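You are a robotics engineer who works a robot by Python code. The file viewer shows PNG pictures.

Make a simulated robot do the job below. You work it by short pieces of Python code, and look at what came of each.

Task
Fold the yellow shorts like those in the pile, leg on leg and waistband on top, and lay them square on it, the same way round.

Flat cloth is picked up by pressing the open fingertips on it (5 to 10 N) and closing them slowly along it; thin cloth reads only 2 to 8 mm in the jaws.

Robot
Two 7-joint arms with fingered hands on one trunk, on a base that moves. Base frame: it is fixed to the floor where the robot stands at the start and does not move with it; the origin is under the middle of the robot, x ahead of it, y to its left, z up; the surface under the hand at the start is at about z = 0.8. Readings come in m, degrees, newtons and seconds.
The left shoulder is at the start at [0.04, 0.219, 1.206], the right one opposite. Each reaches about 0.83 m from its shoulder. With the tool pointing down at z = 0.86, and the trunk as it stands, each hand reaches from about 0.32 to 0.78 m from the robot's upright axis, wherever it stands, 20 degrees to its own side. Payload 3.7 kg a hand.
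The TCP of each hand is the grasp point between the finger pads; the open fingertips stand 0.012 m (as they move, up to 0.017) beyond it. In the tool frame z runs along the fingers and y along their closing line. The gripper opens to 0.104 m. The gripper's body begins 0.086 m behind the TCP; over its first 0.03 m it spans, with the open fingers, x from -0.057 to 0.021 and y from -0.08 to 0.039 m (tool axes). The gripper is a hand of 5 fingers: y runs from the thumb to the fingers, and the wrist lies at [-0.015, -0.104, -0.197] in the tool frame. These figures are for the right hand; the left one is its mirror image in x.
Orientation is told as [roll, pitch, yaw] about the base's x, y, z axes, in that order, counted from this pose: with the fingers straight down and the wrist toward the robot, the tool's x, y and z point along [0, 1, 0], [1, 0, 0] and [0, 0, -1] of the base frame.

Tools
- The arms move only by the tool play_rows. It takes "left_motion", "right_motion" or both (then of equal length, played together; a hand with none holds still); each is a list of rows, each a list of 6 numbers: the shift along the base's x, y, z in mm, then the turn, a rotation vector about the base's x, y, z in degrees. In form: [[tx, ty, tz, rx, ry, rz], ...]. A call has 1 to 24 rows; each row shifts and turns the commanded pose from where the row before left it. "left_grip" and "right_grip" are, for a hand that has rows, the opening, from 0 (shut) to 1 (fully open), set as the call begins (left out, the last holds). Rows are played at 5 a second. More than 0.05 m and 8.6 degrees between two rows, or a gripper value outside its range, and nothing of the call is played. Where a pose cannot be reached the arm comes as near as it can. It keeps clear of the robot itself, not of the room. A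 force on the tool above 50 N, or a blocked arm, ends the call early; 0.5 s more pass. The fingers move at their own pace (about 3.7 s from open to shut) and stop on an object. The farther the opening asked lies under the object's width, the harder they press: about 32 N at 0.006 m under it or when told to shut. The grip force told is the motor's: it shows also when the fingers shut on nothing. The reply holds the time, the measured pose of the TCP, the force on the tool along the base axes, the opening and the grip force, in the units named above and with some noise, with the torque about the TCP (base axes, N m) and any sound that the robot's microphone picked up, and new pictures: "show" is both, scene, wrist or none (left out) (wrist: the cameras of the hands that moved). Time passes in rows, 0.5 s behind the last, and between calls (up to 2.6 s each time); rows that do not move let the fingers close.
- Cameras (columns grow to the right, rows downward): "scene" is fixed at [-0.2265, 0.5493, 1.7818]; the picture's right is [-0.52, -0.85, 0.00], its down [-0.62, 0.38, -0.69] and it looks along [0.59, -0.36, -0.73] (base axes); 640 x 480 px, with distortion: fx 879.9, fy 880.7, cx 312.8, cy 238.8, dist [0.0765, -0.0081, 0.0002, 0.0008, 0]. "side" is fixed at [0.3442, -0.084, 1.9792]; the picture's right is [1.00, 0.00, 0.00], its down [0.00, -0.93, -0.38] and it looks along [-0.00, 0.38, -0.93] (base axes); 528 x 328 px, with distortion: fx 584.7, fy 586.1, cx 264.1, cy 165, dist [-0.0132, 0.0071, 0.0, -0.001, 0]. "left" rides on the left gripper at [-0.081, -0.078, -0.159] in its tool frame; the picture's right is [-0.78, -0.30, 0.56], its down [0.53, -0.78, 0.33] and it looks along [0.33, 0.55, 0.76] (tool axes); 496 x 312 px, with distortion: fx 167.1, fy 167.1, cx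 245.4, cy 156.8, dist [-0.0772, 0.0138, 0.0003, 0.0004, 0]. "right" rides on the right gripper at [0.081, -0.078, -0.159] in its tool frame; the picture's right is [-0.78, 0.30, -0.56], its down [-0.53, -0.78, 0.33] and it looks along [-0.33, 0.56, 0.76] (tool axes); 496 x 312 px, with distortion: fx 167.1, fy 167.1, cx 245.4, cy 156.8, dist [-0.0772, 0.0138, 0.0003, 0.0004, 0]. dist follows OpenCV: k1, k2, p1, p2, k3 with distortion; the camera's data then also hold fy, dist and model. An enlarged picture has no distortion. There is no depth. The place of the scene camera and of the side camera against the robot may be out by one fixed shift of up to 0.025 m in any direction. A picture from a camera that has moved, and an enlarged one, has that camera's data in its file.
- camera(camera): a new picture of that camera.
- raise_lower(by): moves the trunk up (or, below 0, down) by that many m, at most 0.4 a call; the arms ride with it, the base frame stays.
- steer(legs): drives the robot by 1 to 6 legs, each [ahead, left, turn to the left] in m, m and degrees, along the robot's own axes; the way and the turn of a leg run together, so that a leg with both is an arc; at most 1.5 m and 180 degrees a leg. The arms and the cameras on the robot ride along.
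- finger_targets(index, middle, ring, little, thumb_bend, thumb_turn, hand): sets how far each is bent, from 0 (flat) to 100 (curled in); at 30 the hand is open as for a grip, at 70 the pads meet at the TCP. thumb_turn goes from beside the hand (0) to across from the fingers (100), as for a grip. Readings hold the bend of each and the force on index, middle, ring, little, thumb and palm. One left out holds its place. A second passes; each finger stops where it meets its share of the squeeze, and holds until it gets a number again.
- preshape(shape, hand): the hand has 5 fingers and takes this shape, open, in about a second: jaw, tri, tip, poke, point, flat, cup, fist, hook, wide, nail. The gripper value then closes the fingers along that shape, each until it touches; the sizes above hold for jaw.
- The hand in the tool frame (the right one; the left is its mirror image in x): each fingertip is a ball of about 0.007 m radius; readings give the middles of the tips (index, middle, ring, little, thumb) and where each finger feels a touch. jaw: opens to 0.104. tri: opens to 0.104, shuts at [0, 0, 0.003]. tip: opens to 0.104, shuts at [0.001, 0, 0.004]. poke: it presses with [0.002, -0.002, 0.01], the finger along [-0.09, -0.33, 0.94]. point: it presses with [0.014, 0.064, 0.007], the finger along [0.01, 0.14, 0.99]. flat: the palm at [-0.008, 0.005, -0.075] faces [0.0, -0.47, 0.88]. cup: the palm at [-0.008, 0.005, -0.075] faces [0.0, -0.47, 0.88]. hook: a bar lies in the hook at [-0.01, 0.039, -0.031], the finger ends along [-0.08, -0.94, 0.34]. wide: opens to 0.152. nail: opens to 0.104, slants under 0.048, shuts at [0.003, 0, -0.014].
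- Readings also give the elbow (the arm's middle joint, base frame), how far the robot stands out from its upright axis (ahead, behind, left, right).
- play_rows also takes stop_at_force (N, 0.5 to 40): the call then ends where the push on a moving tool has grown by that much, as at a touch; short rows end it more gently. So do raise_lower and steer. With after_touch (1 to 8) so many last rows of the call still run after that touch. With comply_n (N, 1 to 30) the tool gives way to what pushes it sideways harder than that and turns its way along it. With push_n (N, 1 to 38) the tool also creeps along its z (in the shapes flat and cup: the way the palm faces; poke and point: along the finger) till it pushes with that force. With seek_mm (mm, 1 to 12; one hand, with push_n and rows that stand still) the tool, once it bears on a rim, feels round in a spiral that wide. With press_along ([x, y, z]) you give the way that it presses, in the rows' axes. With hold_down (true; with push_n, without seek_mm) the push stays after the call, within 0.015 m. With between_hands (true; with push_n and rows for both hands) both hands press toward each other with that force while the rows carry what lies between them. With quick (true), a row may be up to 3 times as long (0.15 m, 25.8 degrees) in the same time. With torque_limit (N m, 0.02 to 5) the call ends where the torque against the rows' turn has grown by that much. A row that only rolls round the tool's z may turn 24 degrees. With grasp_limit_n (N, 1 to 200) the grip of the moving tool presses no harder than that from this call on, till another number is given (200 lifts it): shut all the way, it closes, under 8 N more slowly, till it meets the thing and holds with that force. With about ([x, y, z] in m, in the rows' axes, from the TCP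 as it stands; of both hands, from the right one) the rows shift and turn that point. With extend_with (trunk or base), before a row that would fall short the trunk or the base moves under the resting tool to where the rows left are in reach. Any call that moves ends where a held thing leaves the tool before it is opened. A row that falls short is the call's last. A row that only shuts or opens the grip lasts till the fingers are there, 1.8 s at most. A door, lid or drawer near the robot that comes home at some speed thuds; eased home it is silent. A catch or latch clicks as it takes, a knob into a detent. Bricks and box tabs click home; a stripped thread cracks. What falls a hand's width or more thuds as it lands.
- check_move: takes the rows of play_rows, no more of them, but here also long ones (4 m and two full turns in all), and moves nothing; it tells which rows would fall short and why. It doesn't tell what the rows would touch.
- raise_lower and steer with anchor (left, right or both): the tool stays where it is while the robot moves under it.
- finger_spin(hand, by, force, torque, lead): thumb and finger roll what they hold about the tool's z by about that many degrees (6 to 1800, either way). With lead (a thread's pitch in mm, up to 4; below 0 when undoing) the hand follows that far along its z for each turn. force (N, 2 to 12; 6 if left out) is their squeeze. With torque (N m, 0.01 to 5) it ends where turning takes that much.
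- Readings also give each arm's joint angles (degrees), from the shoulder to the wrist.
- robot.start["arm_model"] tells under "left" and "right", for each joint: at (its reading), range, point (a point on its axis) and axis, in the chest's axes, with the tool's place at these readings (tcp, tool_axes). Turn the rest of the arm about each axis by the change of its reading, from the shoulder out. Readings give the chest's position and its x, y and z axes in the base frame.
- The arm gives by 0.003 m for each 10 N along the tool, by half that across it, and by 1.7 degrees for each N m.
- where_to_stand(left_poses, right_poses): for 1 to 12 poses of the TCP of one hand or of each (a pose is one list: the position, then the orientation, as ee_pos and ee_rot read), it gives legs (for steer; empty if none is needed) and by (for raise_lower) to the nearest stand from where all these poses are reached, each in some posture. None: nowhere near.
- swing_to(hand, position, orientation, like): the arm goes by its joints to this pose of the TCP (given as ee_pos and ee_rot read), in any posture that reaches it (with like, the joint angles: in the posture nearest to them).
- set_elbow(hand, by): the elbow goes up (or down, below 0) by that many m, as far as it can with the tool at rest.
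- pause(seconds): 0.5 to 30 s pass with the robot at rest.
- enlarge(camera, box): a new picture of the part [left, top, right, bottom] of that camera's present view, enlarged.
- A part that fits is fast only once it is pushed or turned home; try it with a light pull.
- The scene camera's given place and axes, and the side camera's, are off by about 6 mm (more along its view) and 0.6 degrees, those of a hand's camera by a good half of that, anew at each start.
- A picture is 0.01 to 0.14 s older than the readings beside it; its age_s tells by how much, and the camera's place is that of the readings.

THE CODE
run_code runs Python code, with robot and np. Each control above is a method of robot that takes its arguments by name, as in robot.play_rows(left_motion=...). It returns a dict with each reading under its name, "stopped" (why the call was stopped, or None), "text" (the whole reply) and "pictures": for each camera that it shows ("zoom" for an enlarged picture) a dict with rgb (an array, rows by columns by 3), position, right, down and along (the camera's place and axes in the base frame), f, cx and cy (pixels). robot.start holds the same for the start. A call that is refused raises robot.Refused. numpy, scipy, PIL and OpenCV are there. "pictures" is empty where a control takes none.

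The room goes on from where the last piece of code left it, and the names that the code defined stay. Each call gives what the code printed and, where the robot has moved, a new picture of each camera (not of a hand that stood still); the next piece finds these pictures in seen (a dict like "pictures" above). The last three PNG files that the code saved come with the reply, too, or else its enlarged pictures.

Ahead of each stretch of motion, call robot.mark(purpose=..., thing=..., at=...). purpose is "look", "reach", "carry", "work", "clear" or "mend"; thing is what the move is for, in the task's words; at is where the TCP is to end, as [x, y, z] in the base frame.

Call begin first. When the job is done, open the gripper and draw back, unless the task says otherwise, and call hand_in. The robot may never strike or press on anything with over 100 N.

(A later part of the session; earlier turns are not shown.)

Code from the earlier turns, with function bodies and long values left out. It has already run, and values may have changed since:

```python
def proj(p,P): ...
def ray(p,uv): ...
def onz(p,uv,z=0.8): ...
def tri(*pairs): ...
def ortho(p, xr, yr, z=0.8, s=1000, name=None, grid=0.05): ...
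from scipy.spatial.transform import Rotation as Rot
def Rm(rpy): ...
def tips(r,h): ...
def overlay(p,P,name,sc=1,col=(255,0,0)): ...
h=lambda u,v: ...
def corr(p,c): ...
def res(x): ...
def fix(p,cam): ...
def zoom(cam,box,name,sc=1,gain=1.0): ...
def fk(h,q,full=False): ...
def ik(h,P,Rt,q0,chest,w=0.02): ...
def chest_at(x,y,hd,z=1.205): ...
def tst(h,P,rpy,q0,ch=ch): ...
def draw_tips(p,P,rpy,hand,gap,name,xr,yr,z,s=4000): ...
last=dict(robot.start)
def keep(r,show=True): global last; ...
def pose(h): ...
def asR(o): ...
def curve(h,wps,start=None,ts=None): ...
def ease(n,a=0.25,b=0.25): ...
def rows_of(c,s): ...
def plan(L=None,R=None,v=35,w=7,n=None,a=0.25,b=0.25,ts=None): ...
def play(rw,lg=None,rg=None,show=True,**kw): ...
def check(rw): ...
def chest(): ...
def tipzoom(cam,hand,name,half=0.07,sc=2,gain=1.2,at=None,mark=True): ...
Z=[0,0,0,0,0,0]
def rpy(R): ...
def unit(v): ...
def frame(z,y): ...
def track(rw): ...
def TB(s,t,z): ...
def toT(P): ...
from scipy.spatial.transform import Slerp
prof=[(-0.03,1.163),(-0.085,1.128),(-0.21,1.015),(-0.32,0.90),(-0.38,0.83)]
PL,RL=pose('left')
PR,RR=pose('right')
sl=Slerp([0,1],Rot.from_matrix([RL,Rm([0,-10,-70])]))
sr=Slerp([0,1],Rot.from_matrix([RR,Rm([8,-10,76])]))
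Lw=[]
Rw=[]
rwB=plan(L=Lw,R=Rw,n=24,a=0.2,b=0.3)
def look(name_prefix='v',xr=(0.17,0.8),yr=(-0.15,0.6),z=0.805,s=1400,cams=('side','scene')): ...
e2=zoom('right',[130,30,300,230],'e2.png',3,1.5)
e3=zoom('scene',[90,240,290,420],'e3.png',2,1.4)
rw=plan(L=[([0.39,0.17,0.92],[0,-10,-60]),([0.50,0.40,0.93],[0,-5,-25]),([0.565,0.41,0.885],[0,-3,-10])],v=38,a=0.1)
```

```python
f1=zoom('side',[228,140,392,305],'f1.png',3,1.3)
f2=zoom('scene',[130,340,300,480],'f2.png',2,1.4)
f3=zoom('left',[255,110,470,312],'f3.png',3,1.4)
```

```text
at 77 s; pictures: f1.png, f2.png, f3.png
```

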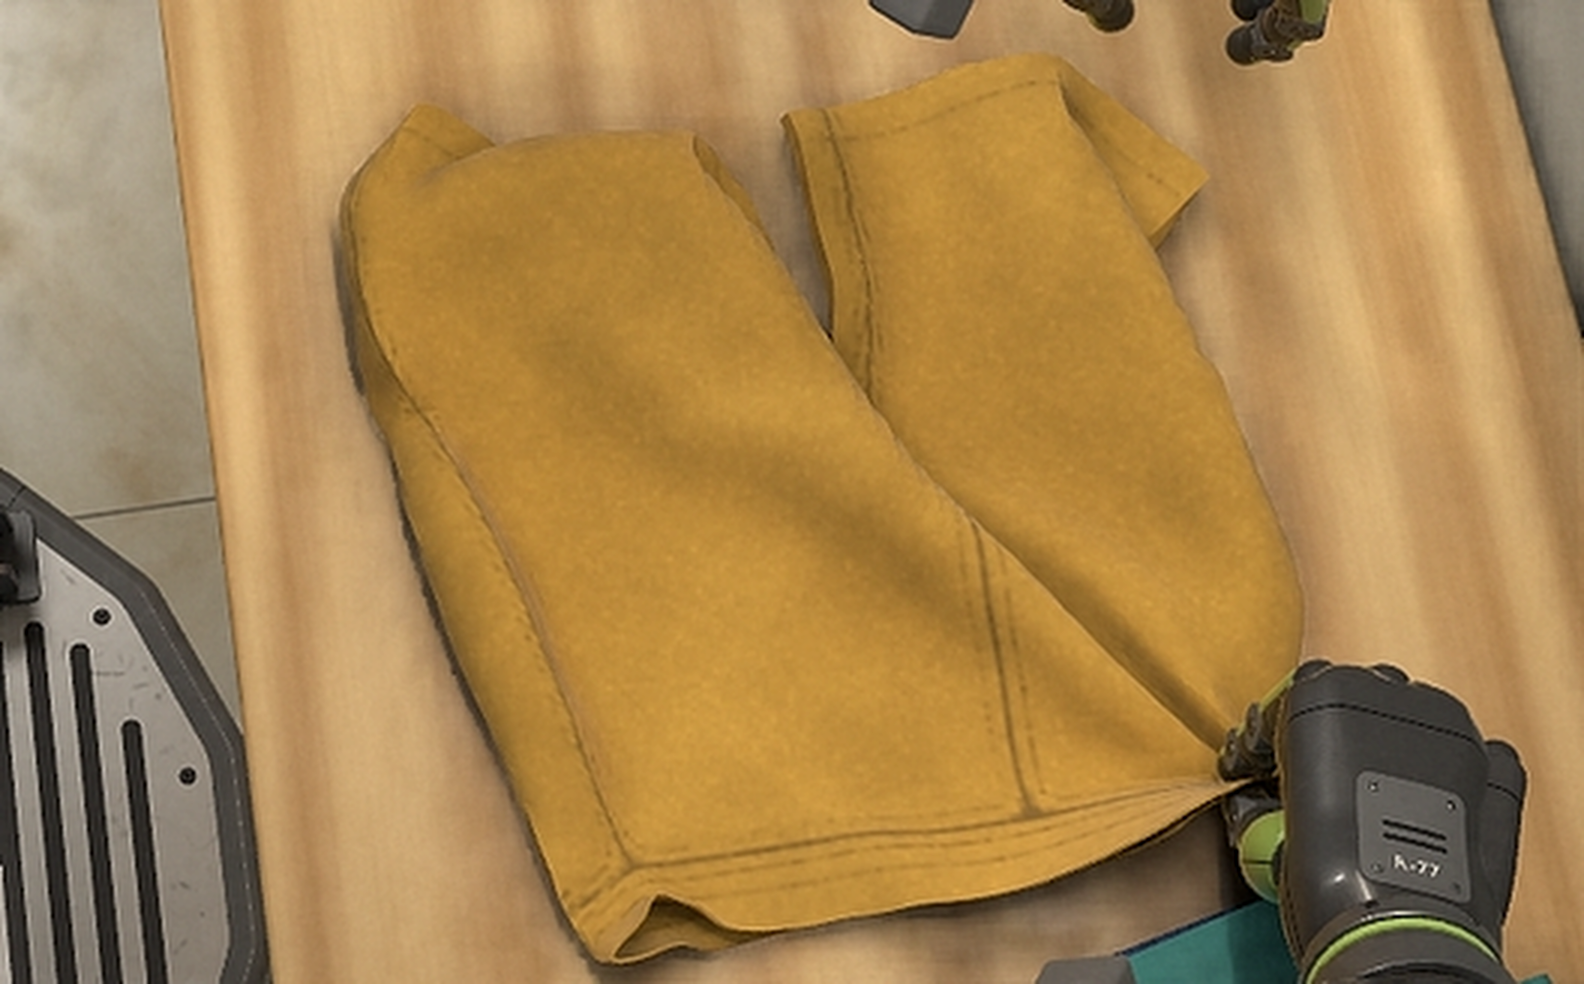

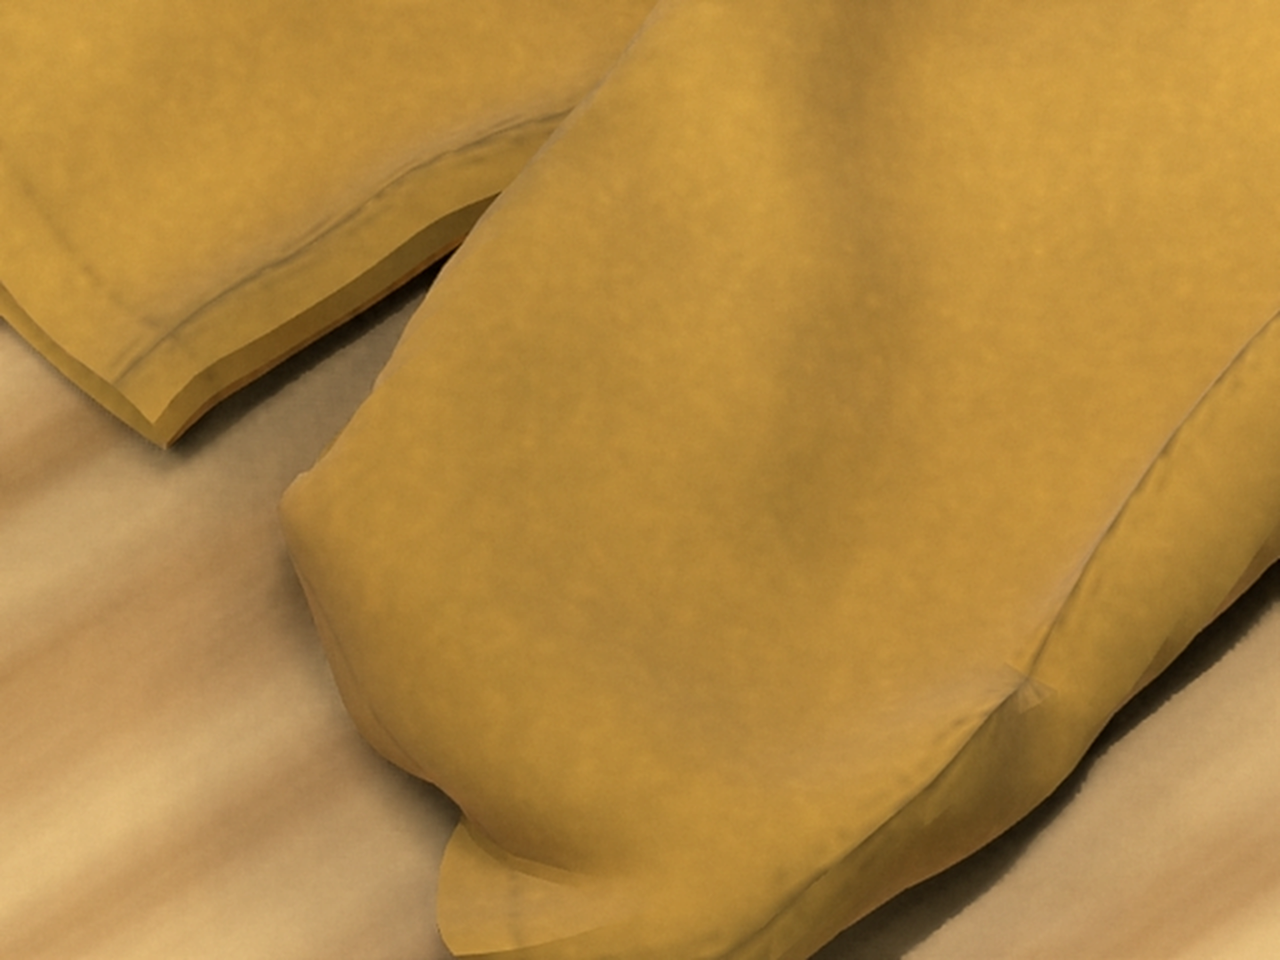

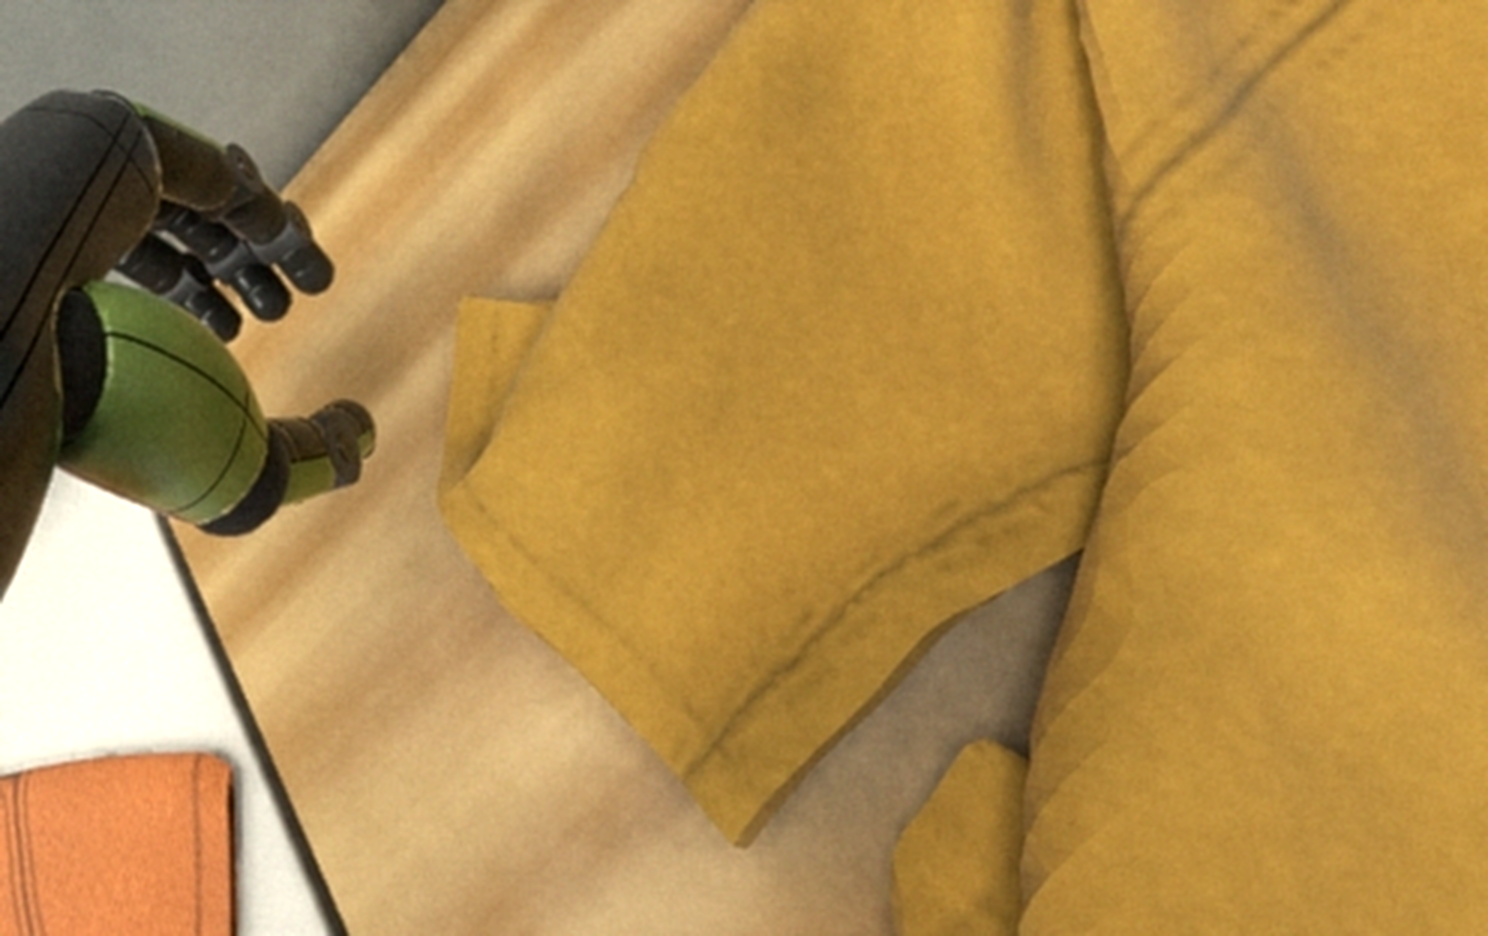

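```python
print(tri((f1,(1208,176)),(f3,(463,297))))
print('top edge',tri((f1,(1060,65)),(f3,(440,505))))
def touch(hand,P,Rr=None,z0=None,force=4,grip=None):
    # fast to 12 mm above the table contact, then gently on
    P=np.array(P,float); z0=z0 or 0.826
    rw=plan(**{hand[0].upper():[(np.r_[P[:2],z0+0.025],Rr),(np.r_[P[:2],z0],Rr)]},v=22,a=0.3,b=0.3)
    play(rw,show=False,**({('lg' if hand=='left' else 'rg'):grip} if grip is not None else {}))
    Pn,_=pose(hand); d=(np.r_[P[:2],Pn[2]]-Pn)*1000
    n=int(np.ceil((Pn[2]-P[2])/0.004))
    rows=[[d[0],d[1],-4,0,0,0]]+[[0,0,-4,0,0,0]]*(n-1)
    return play({hand:rows},stop_at_force=force)
G3=np.array([0.5865,0.383,0.804])
r=touch('left',G3,[0,0,20],z0=0.828)
a1=tipzoom('left','left','a1.png',0.06)
a2=tipzoom('side','left','a2.png',0.06)
```

```text
(array([0.5877, 0.3802, 0.8123]), [0.0016, 0.0016])
top edge (array([0.5403, 0.4342, 0.7913]), [0.0027, 0.0027])
left [0.5878 0.3829 0.8128] [-0.2, 0.0, 20.1] F [-0.3, -0.4, 1.5] gap 0.032 gf 0.0 ff [0.0, 0.0, 0.0, 0.0, 0.0, 0.0] 
   q [57.9, 8.0, -63.9, 53.6, 21.3, -64.3, 59.5] elb [0.223, 0.498, 1.0439]
right [0.5851 0.1531 0.8297] [7.8, -10.3, 75.7] F [-1.6, 0.6, 0.4] gap 0.0 gf 32.4 ff [0.1, 0.0, 0.1, 0.0, 0.0, 0.1] 
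   q [63.3, 18.5, -58.3, 28.1, 107.9, -66.7, -75.4] elb [0.309, -0.0441, 1.0761]
t 80.9 stopped stopped in row 6 (left hand): the force on the tool changed by as much as was asked; the commanded pose now lies on the row's line, as far along as the tool got base [-0.0497, 0.2082, 8.4] chest [-0.0463, 0.2092, 1.2041]
["left joints allow a turn about the tool's z of: [70.0, -40.0]", "stopped in row 6 (left hand): the force on the tool changed by as much as was asked; the commanded pose now lies on the row's line, as far along as the tool got"]
at 81 s; pictures: scene, left, side, a1.png, a2.png
```

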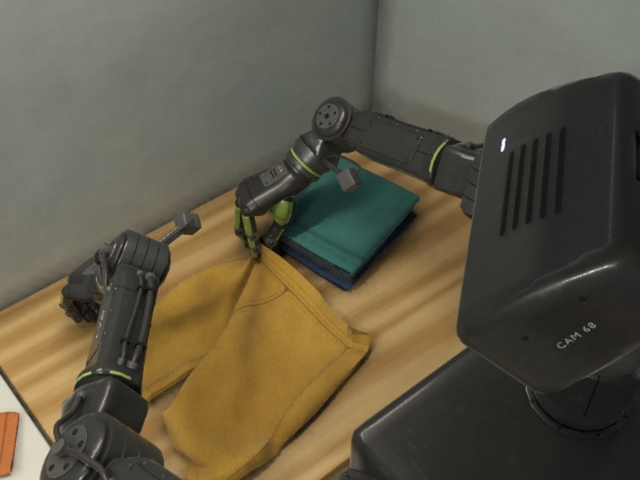

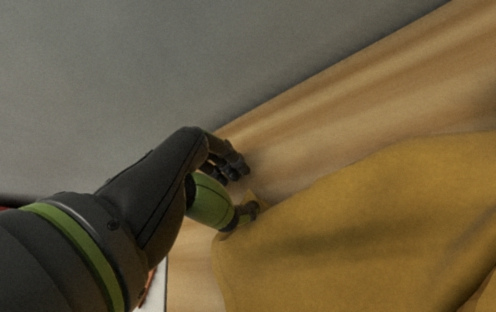

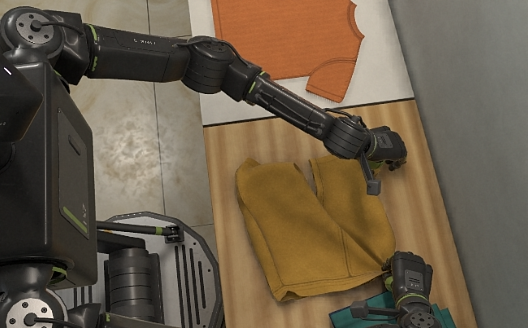

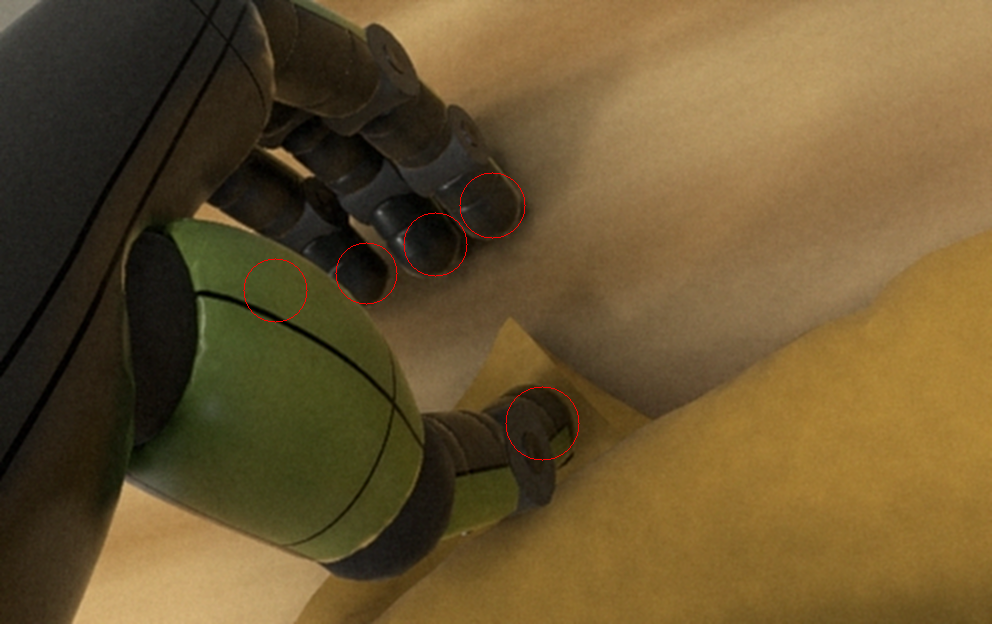

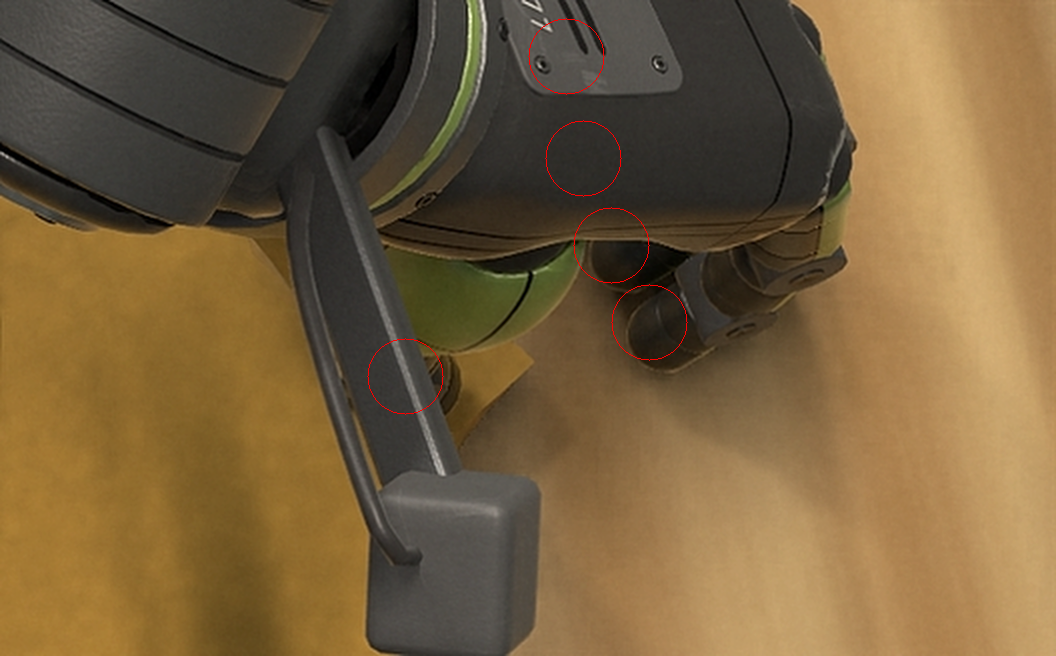

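```python
r=play({'left':[Z]*9},lg=0.0,push_n=6)
print(last['left_fingertips'])
a1=tipzoom('left','left','a1.png',0.05,gain=1.8,mark=False)
```

```text
left [0.5877 0.3833 0.8109] [-0.2, -0.2, 20.1] F [1.0, 0.5, 6.2] gap 0.0 gf 32.2 ff [0.1, 0.0, 0.0, 0.0, 0.0, 0.0] 
   q [57.7, 7.9, -63.9, 53.3, 21.0, -63.8, 59.6] elb [0.2218, 0.497, 1.0431]
right [0.5847 0.1528 0.8297] [7.8, -10.3, 75.7] F [-1.3, 0.7, 0.2] gap 0.0 gf 31.5 ff [0.0, 0.0, 0.1, 0.0, 0.0, 0.1] 
   q [63.3, 18.4, -58.3, 27.9, 107.9, -66.8, -75.5] elb [0.3089, -0.0441, 1.0771]
t 84.2 stopped None base [-0.0497, 0.2082, 8.4] chest [-0.0469, 0.2091, 1.2039]
["left joints allow a turn about the tool's z of: [70.0, -30.0]"]
[[-0.0064, 0.0032, 0.0036], [0.0116, 0.0009, 0.0044], [0.0271, -0.0002, 0.0003], [0.0431, 0.0025, -0.0115], [0.0011, 0.0044, 0.0001]]
at 84 s; pictures: scene, left, side, a1.png
```

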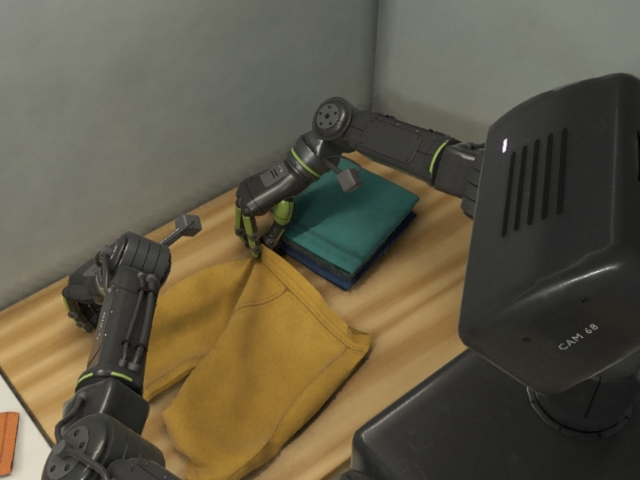

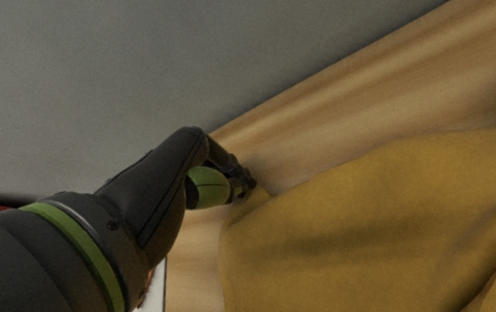

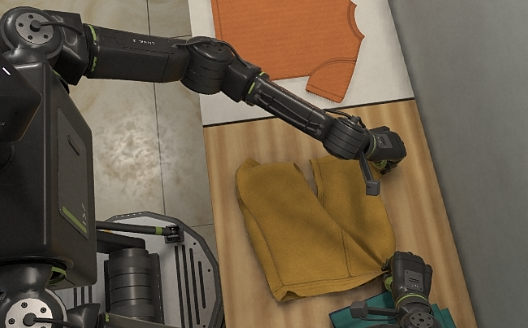

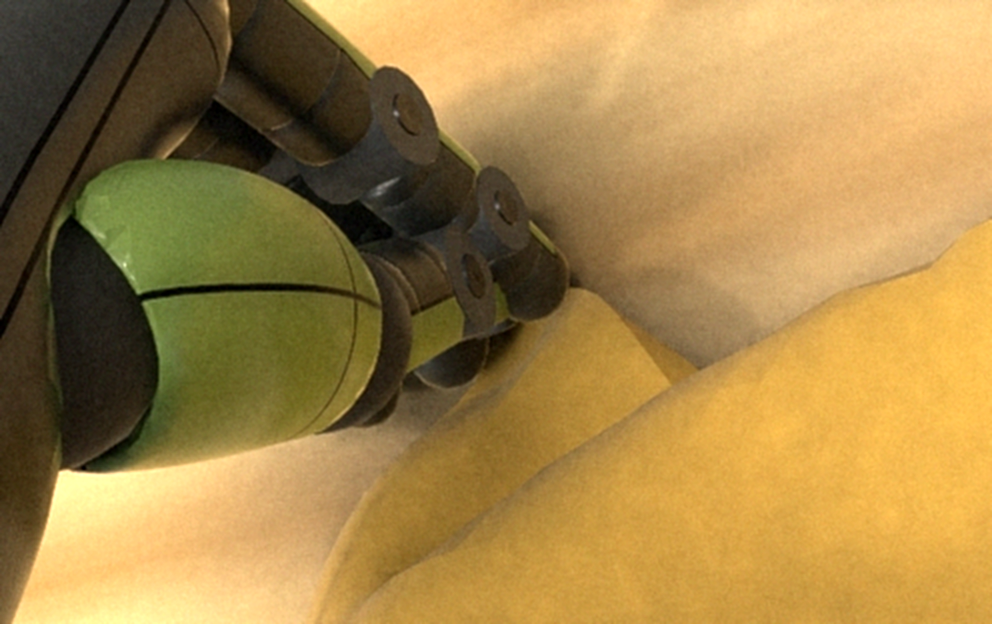

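```python
robot.mark(purpose='mend',thing='tucked leg corner of the yellow shorts',at=[0.618,0.445,0.812])
r=play({'left':[[0,0,9,0,0,0],[-8,-1,3,0,0,0],[-7,-1,-3,0,0,0],[0,0,-4,0,0,0],[0,0,-4,0,0,0],[0,0,-4,0,0,0],[0,0,-3,0,0,0]]},stop_at_force=None,show=False) if False else None
r=play({'left':[[0,0,9,0,0,0],[-8,-1,3,0,0,0],[-7,-1,-4,0,0,0]]},show=False)
r=play({'left':[[0,0,-4,0,0,0]]*4},stop_at_force=4)
a1=tipzoom('left','left','a1.png',0.05,gain=1.8,mark=False)
```

```text
left [0.5726 0.3805 0.813 ] [-0.1, 0.0, 20.1] F [0.1, -0.4, 1.1] gap 0.0 gf 31.8 ff [0.1, 0.0, 0.0, 0.1, 0.1, 0.0] 
   q [55.9, 10.3, -63.6, 59.9, 19.9, -67.4, 61.3] elb [0.2139, 0.5091, 1.035]
right [0.5851 0.153  0.8298] [7.8, -10.3, 75.7] F [-1.1, 0.5, 0.2] gap 0.0 gf 32.3 ff [0.0, 0.0, 0.0, 0.0, 0.0, 0.0] 
   q [63.3, 18.4, -58.3, 28.0, 107.9, -66.8, -75.4] elb [0.309, -0.044, 1.0771]
t 86.5 stopped stopped in row 3 (left hand): the force on the tool changed by as much as was asked; the commanded pose now lies on the row's line, as far along as the tool got base [-0.0497, 0.2082, 8.4] chest [-0.0464, 0.2092, 1.2038]
["left joints allow a turn about the tool's z of: [80.0, -40.0]", "stopped in row 3 (left hand): the force on the tool changed by as much as was asked; the commanded pose now lies on the row's line, as far along as the tool got"]
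at 87 s; pictures: scene, left, side, a1.png
```

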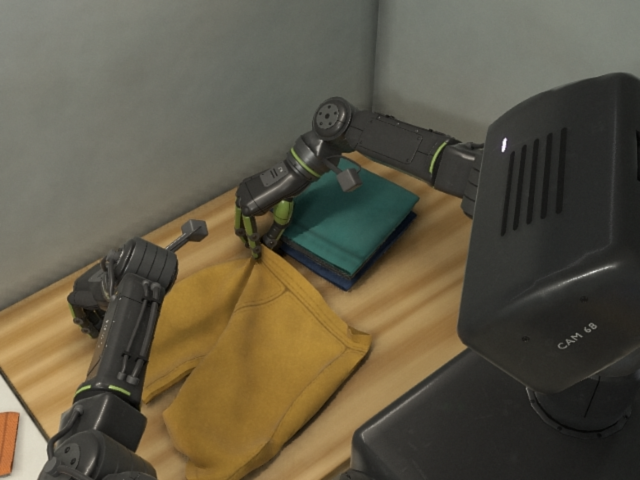

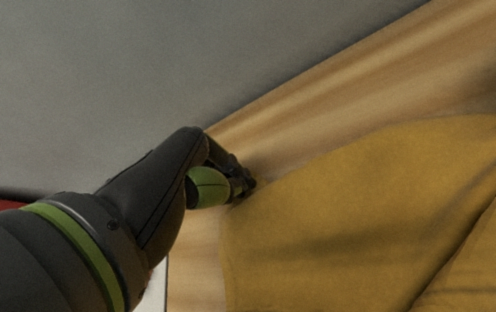

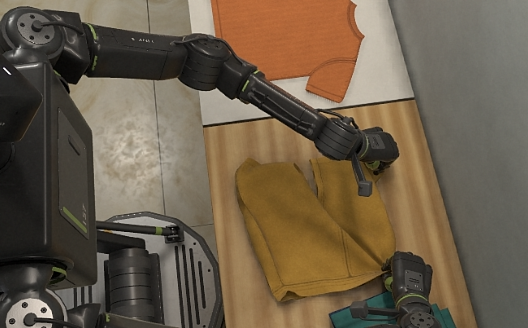

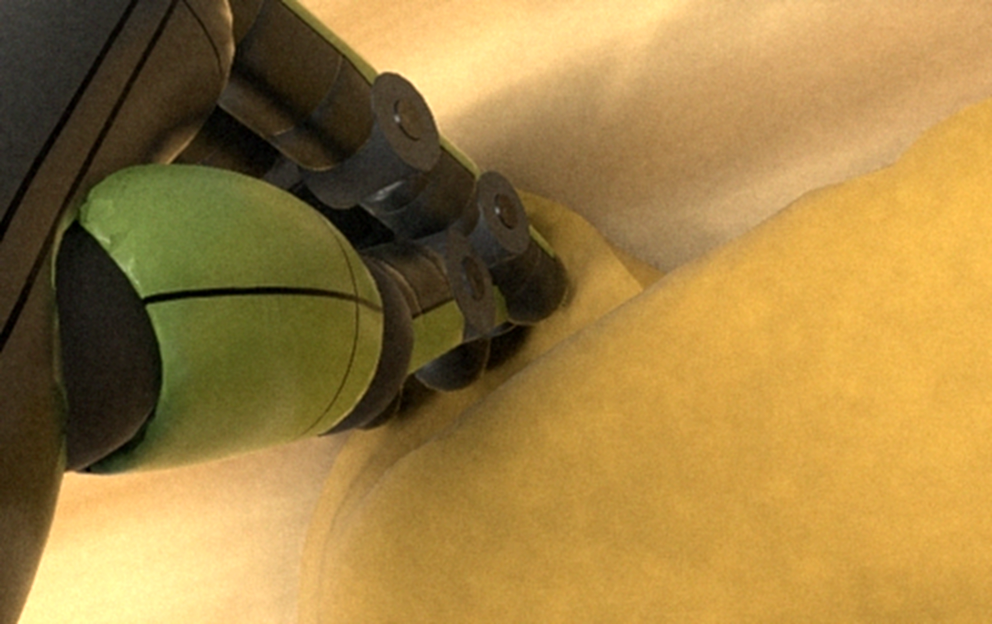

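```python
robot.mark(purpose='work',thing='tucked leg corner of the yellow shorts (smooth it out)',at=[0.625,0.44,0.812])
s=np.diff(ease(12)); rows=[Z,Z]+[[52*f,58*f,0,0,0,0] for f in s]
check({'left':rows})
r=play({'left':rows},push_n=5)
f1=zoom('side',[228,120,420,305],'f1.png',3,1.3)
f3=zoom('left',[200,70,496,312],'f3.png',3,1.5)
```

```text
14 rows: every row is in reach
left fingertips at the last pose, as now bent (base frame): [[0.629, 0.434, 0.808], [0.62, 0.45, 0.808], [0.614, 0.466, 0.812], [0.611, 0.481, 0.824], [0.629, 0.443, 0.811]]
left [0.6245 0.4372 0.8121] [-0.3, 0.1, 20.0] F [-1.6, -2.9, 5.2] gap 0.0 gf 32.3 ff [0.1, 0.1, 0.0, 0.1, 0.0, 0.1] 
   q [62.3, 5.2, -60.0, 35.0, 26.4, -53.3, 47.5] elb [0.2379, 0.4851, 1.0661]
right [0.5846 0.153  0.8298] [7.8, -10.4, 75.7] F [-0.9, 1.7, 0.4] gap 0.0 gf 32.2 ff [0.0, 0.0, 0.1, 0.0, 0.0, 0.0] 
   q [63.3, 18.3, -58.3, 27.8, 107.9, -66.8, -75.6] elb [0.3091, -0.044, 1.076]
t 90.7 stopped None base [-0.0497, 0.2082, 8.4] chest [-0.0471, 0.2088, 1.2038]
["left joints allow a turn about the tool's z of: [30.0, -20.0]"]
at 92 s; pictures: scene, left, side, f1.png, f3.png
```

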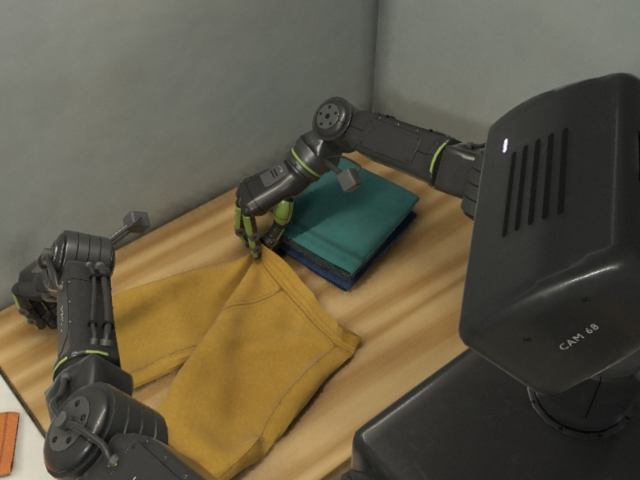

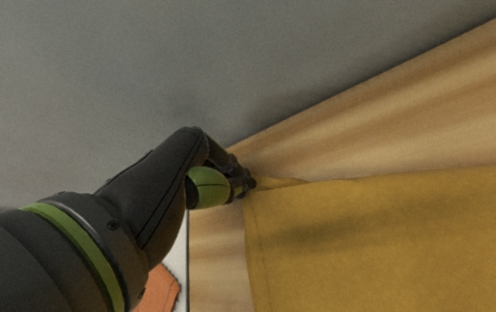

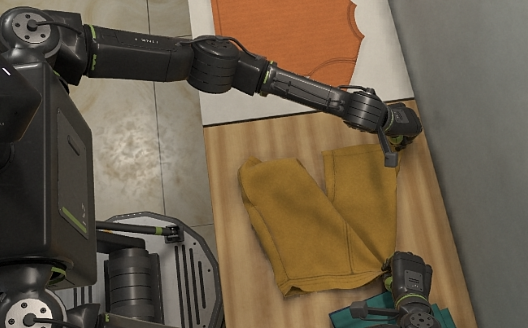

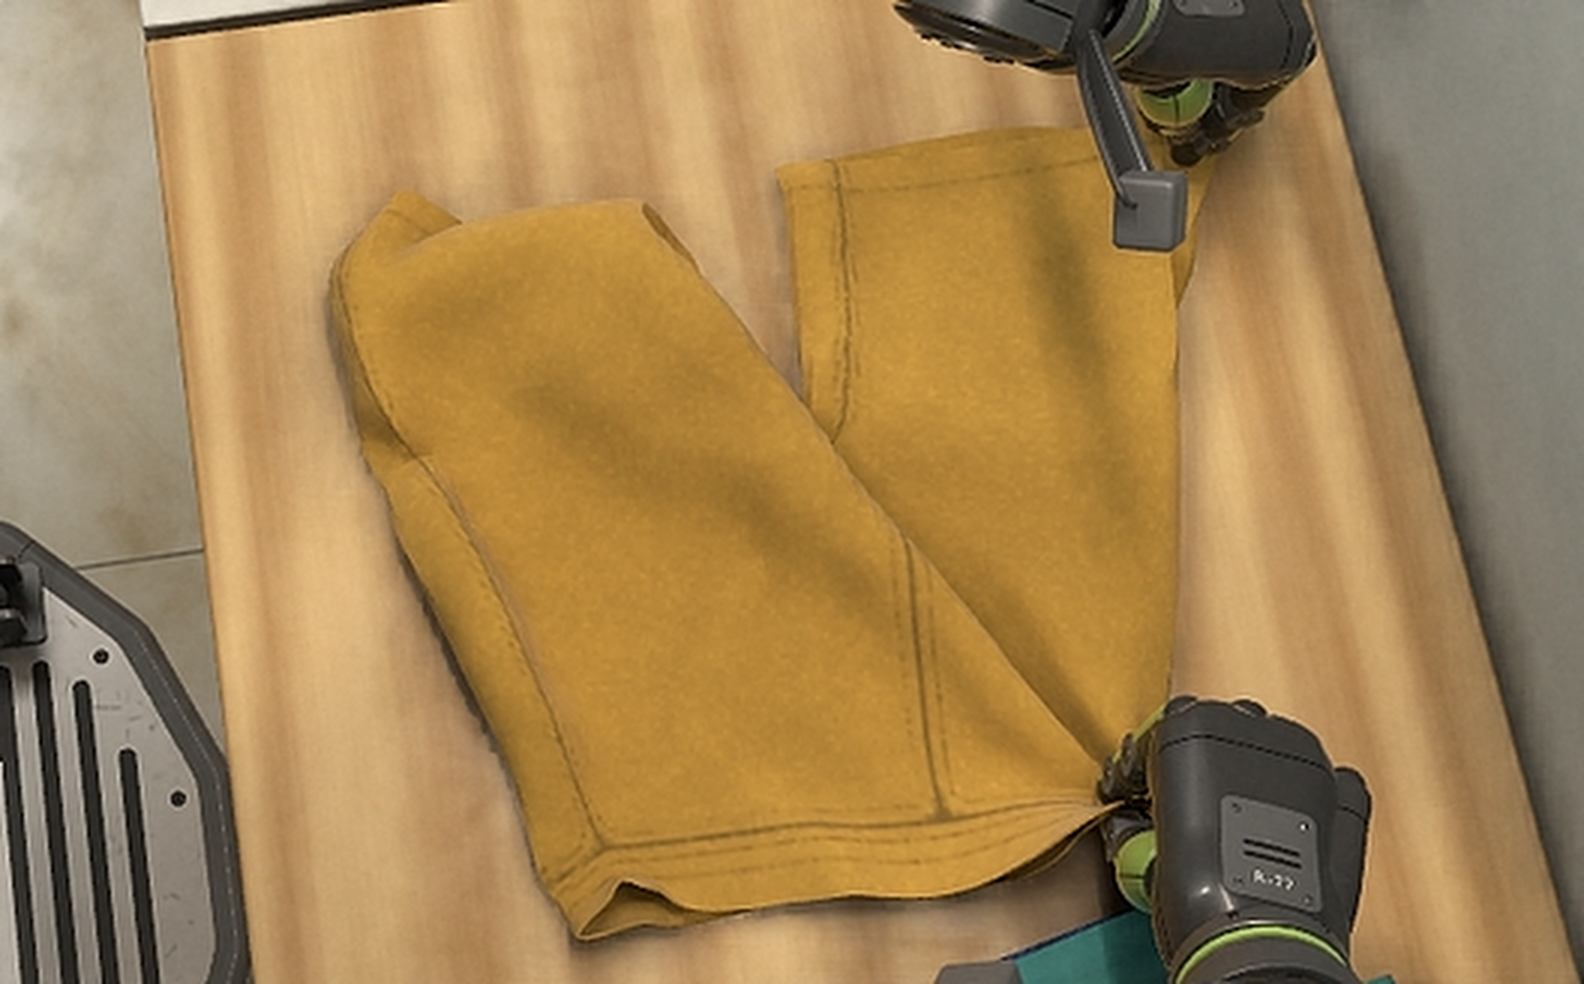

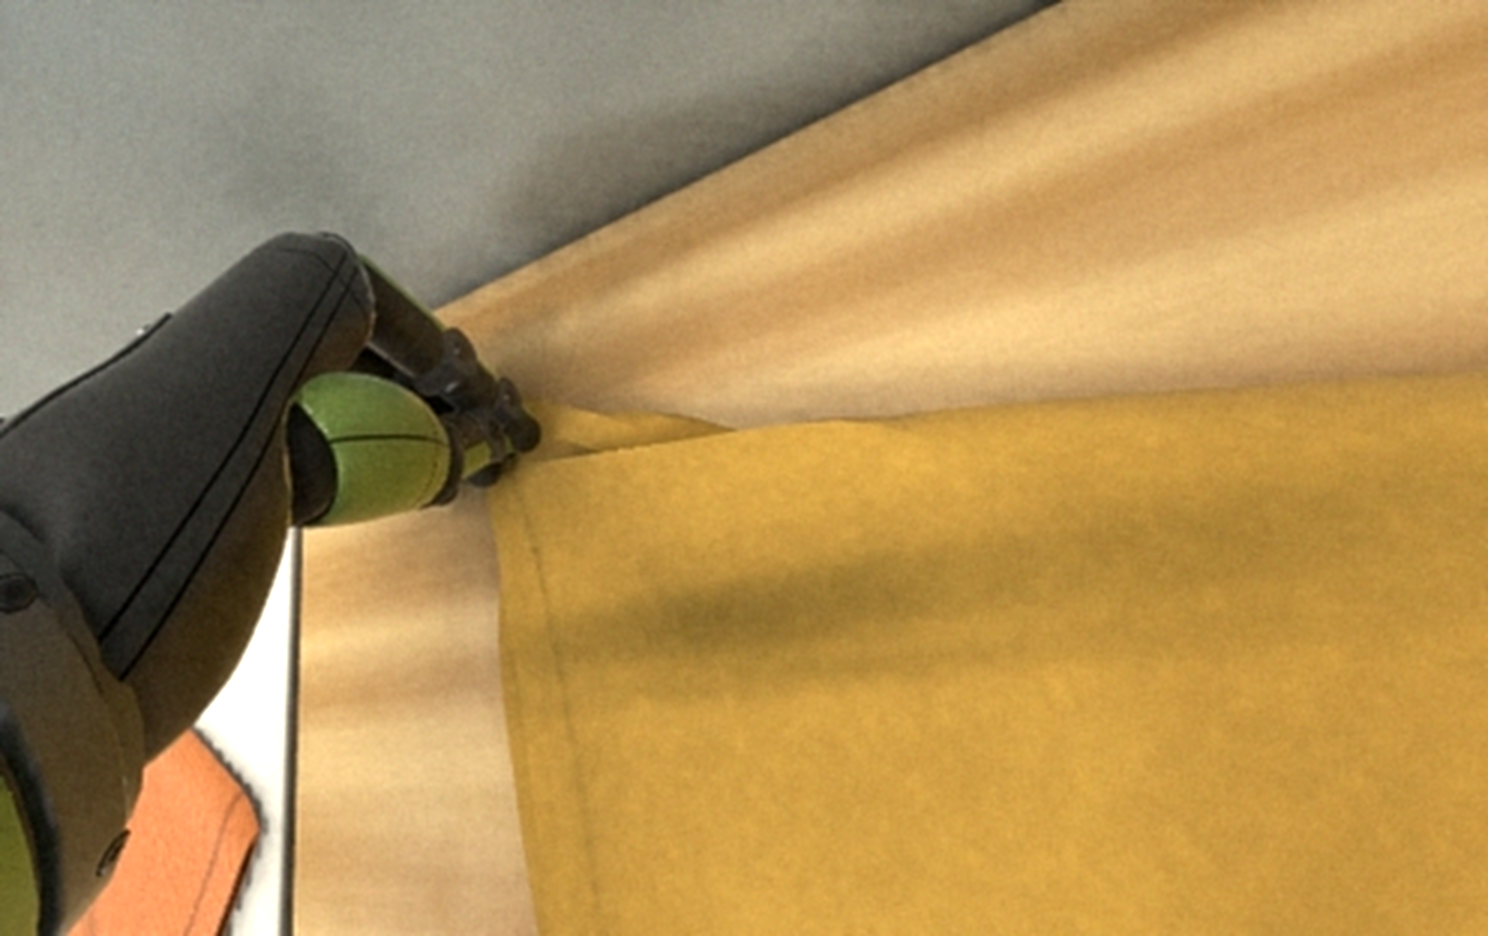

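```python
f2=zoom('scene',[305,305,385,385],'f2.png',2,1.4)
print(onz(f1,[(625,880),(605,850),(580,938)],0.81).round(3))
robot.mark(purpose='clear',thing='far waist corner of the yellow shorts',at=[0.59,0.16,0.88])
r=play({'right':[[1,3,-3,0,0,0],[1,3,-3,0,0,0],Z,Z,[2,0,8,0,0,0],[2,0,16,0,0,0]]},rg=0.26,show=False)
robot.mark(purpose='reach',thing='near waist corner of the yellow shorts',at=[0.385,0.12,0.82])
rw=plan(R=[([0.565,0.15,0.90],[5,-8,66]),([0.45,0.115,0.92],[0,-4,32]),([0.383,0.105,0.885],[0,0,12])],v=32,a=0.1)
r=play(rw,rg=0.42)
f1=zoom('side',[228,120,420,305],'f1.png',3,1.3)
f3=zoom('right',[130,110,290,290],'f3.png',3,1.5)
```

```text
[[0.395 0.13  0.81 ]
 [0.387 0.141 0.81 ]
 [0.378 0.108 0.81 ]]
left [0.6263 0.4368 0.8128] [-0.3, 0.1, 20.0] F [-0.3, 0.0, 1.7] gap 0.0 gf 31.9 ff [0.0, 0.0, 0.0, 0.1, 0.0, 0.0] 
   q [62.6, 4.9, -59.8, 34.2, 26.5, -53.1, 47.1] elb [0.2389, 0.4819, 1.0671]
right [0.4303 0.1275 0.9175] [0.3, -3.4, 27.7] F [0.1, -0.8, 0.0] gap 0.0428 gf 0.2 ff [0.0, 0.0, 0.0, 0.0, 0.0, 0.1] 
   q [55.2, 52.3, -68.3, 122.0, 38.9, -67.0, 50.4] elb [0.23, -0.215, 1.0919]
t 100.5 stopped stopped in row 12 (right hand): the arm was blocked; the commanded pose is now the measured one base [-0.0454, 0.2042, 8.3] chest [-0.047, 0.2076, 1.2041]
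["right joints allow a turn about the tool's z of: [120.0, -210.0]", 'the right forearm leant on something, up to 52 N', 'hardest press of base, trunk or arm so far: 51 N', 'stops so far: 1', 'stopped in row 12 (right hand): the arm was blocked; the commanded pose is now the measured one']
at 102 s; hardest press of base, trunk or arm so far: 51 N; pictures: scene, right, side, f2.png, f1.png, f3.png
```

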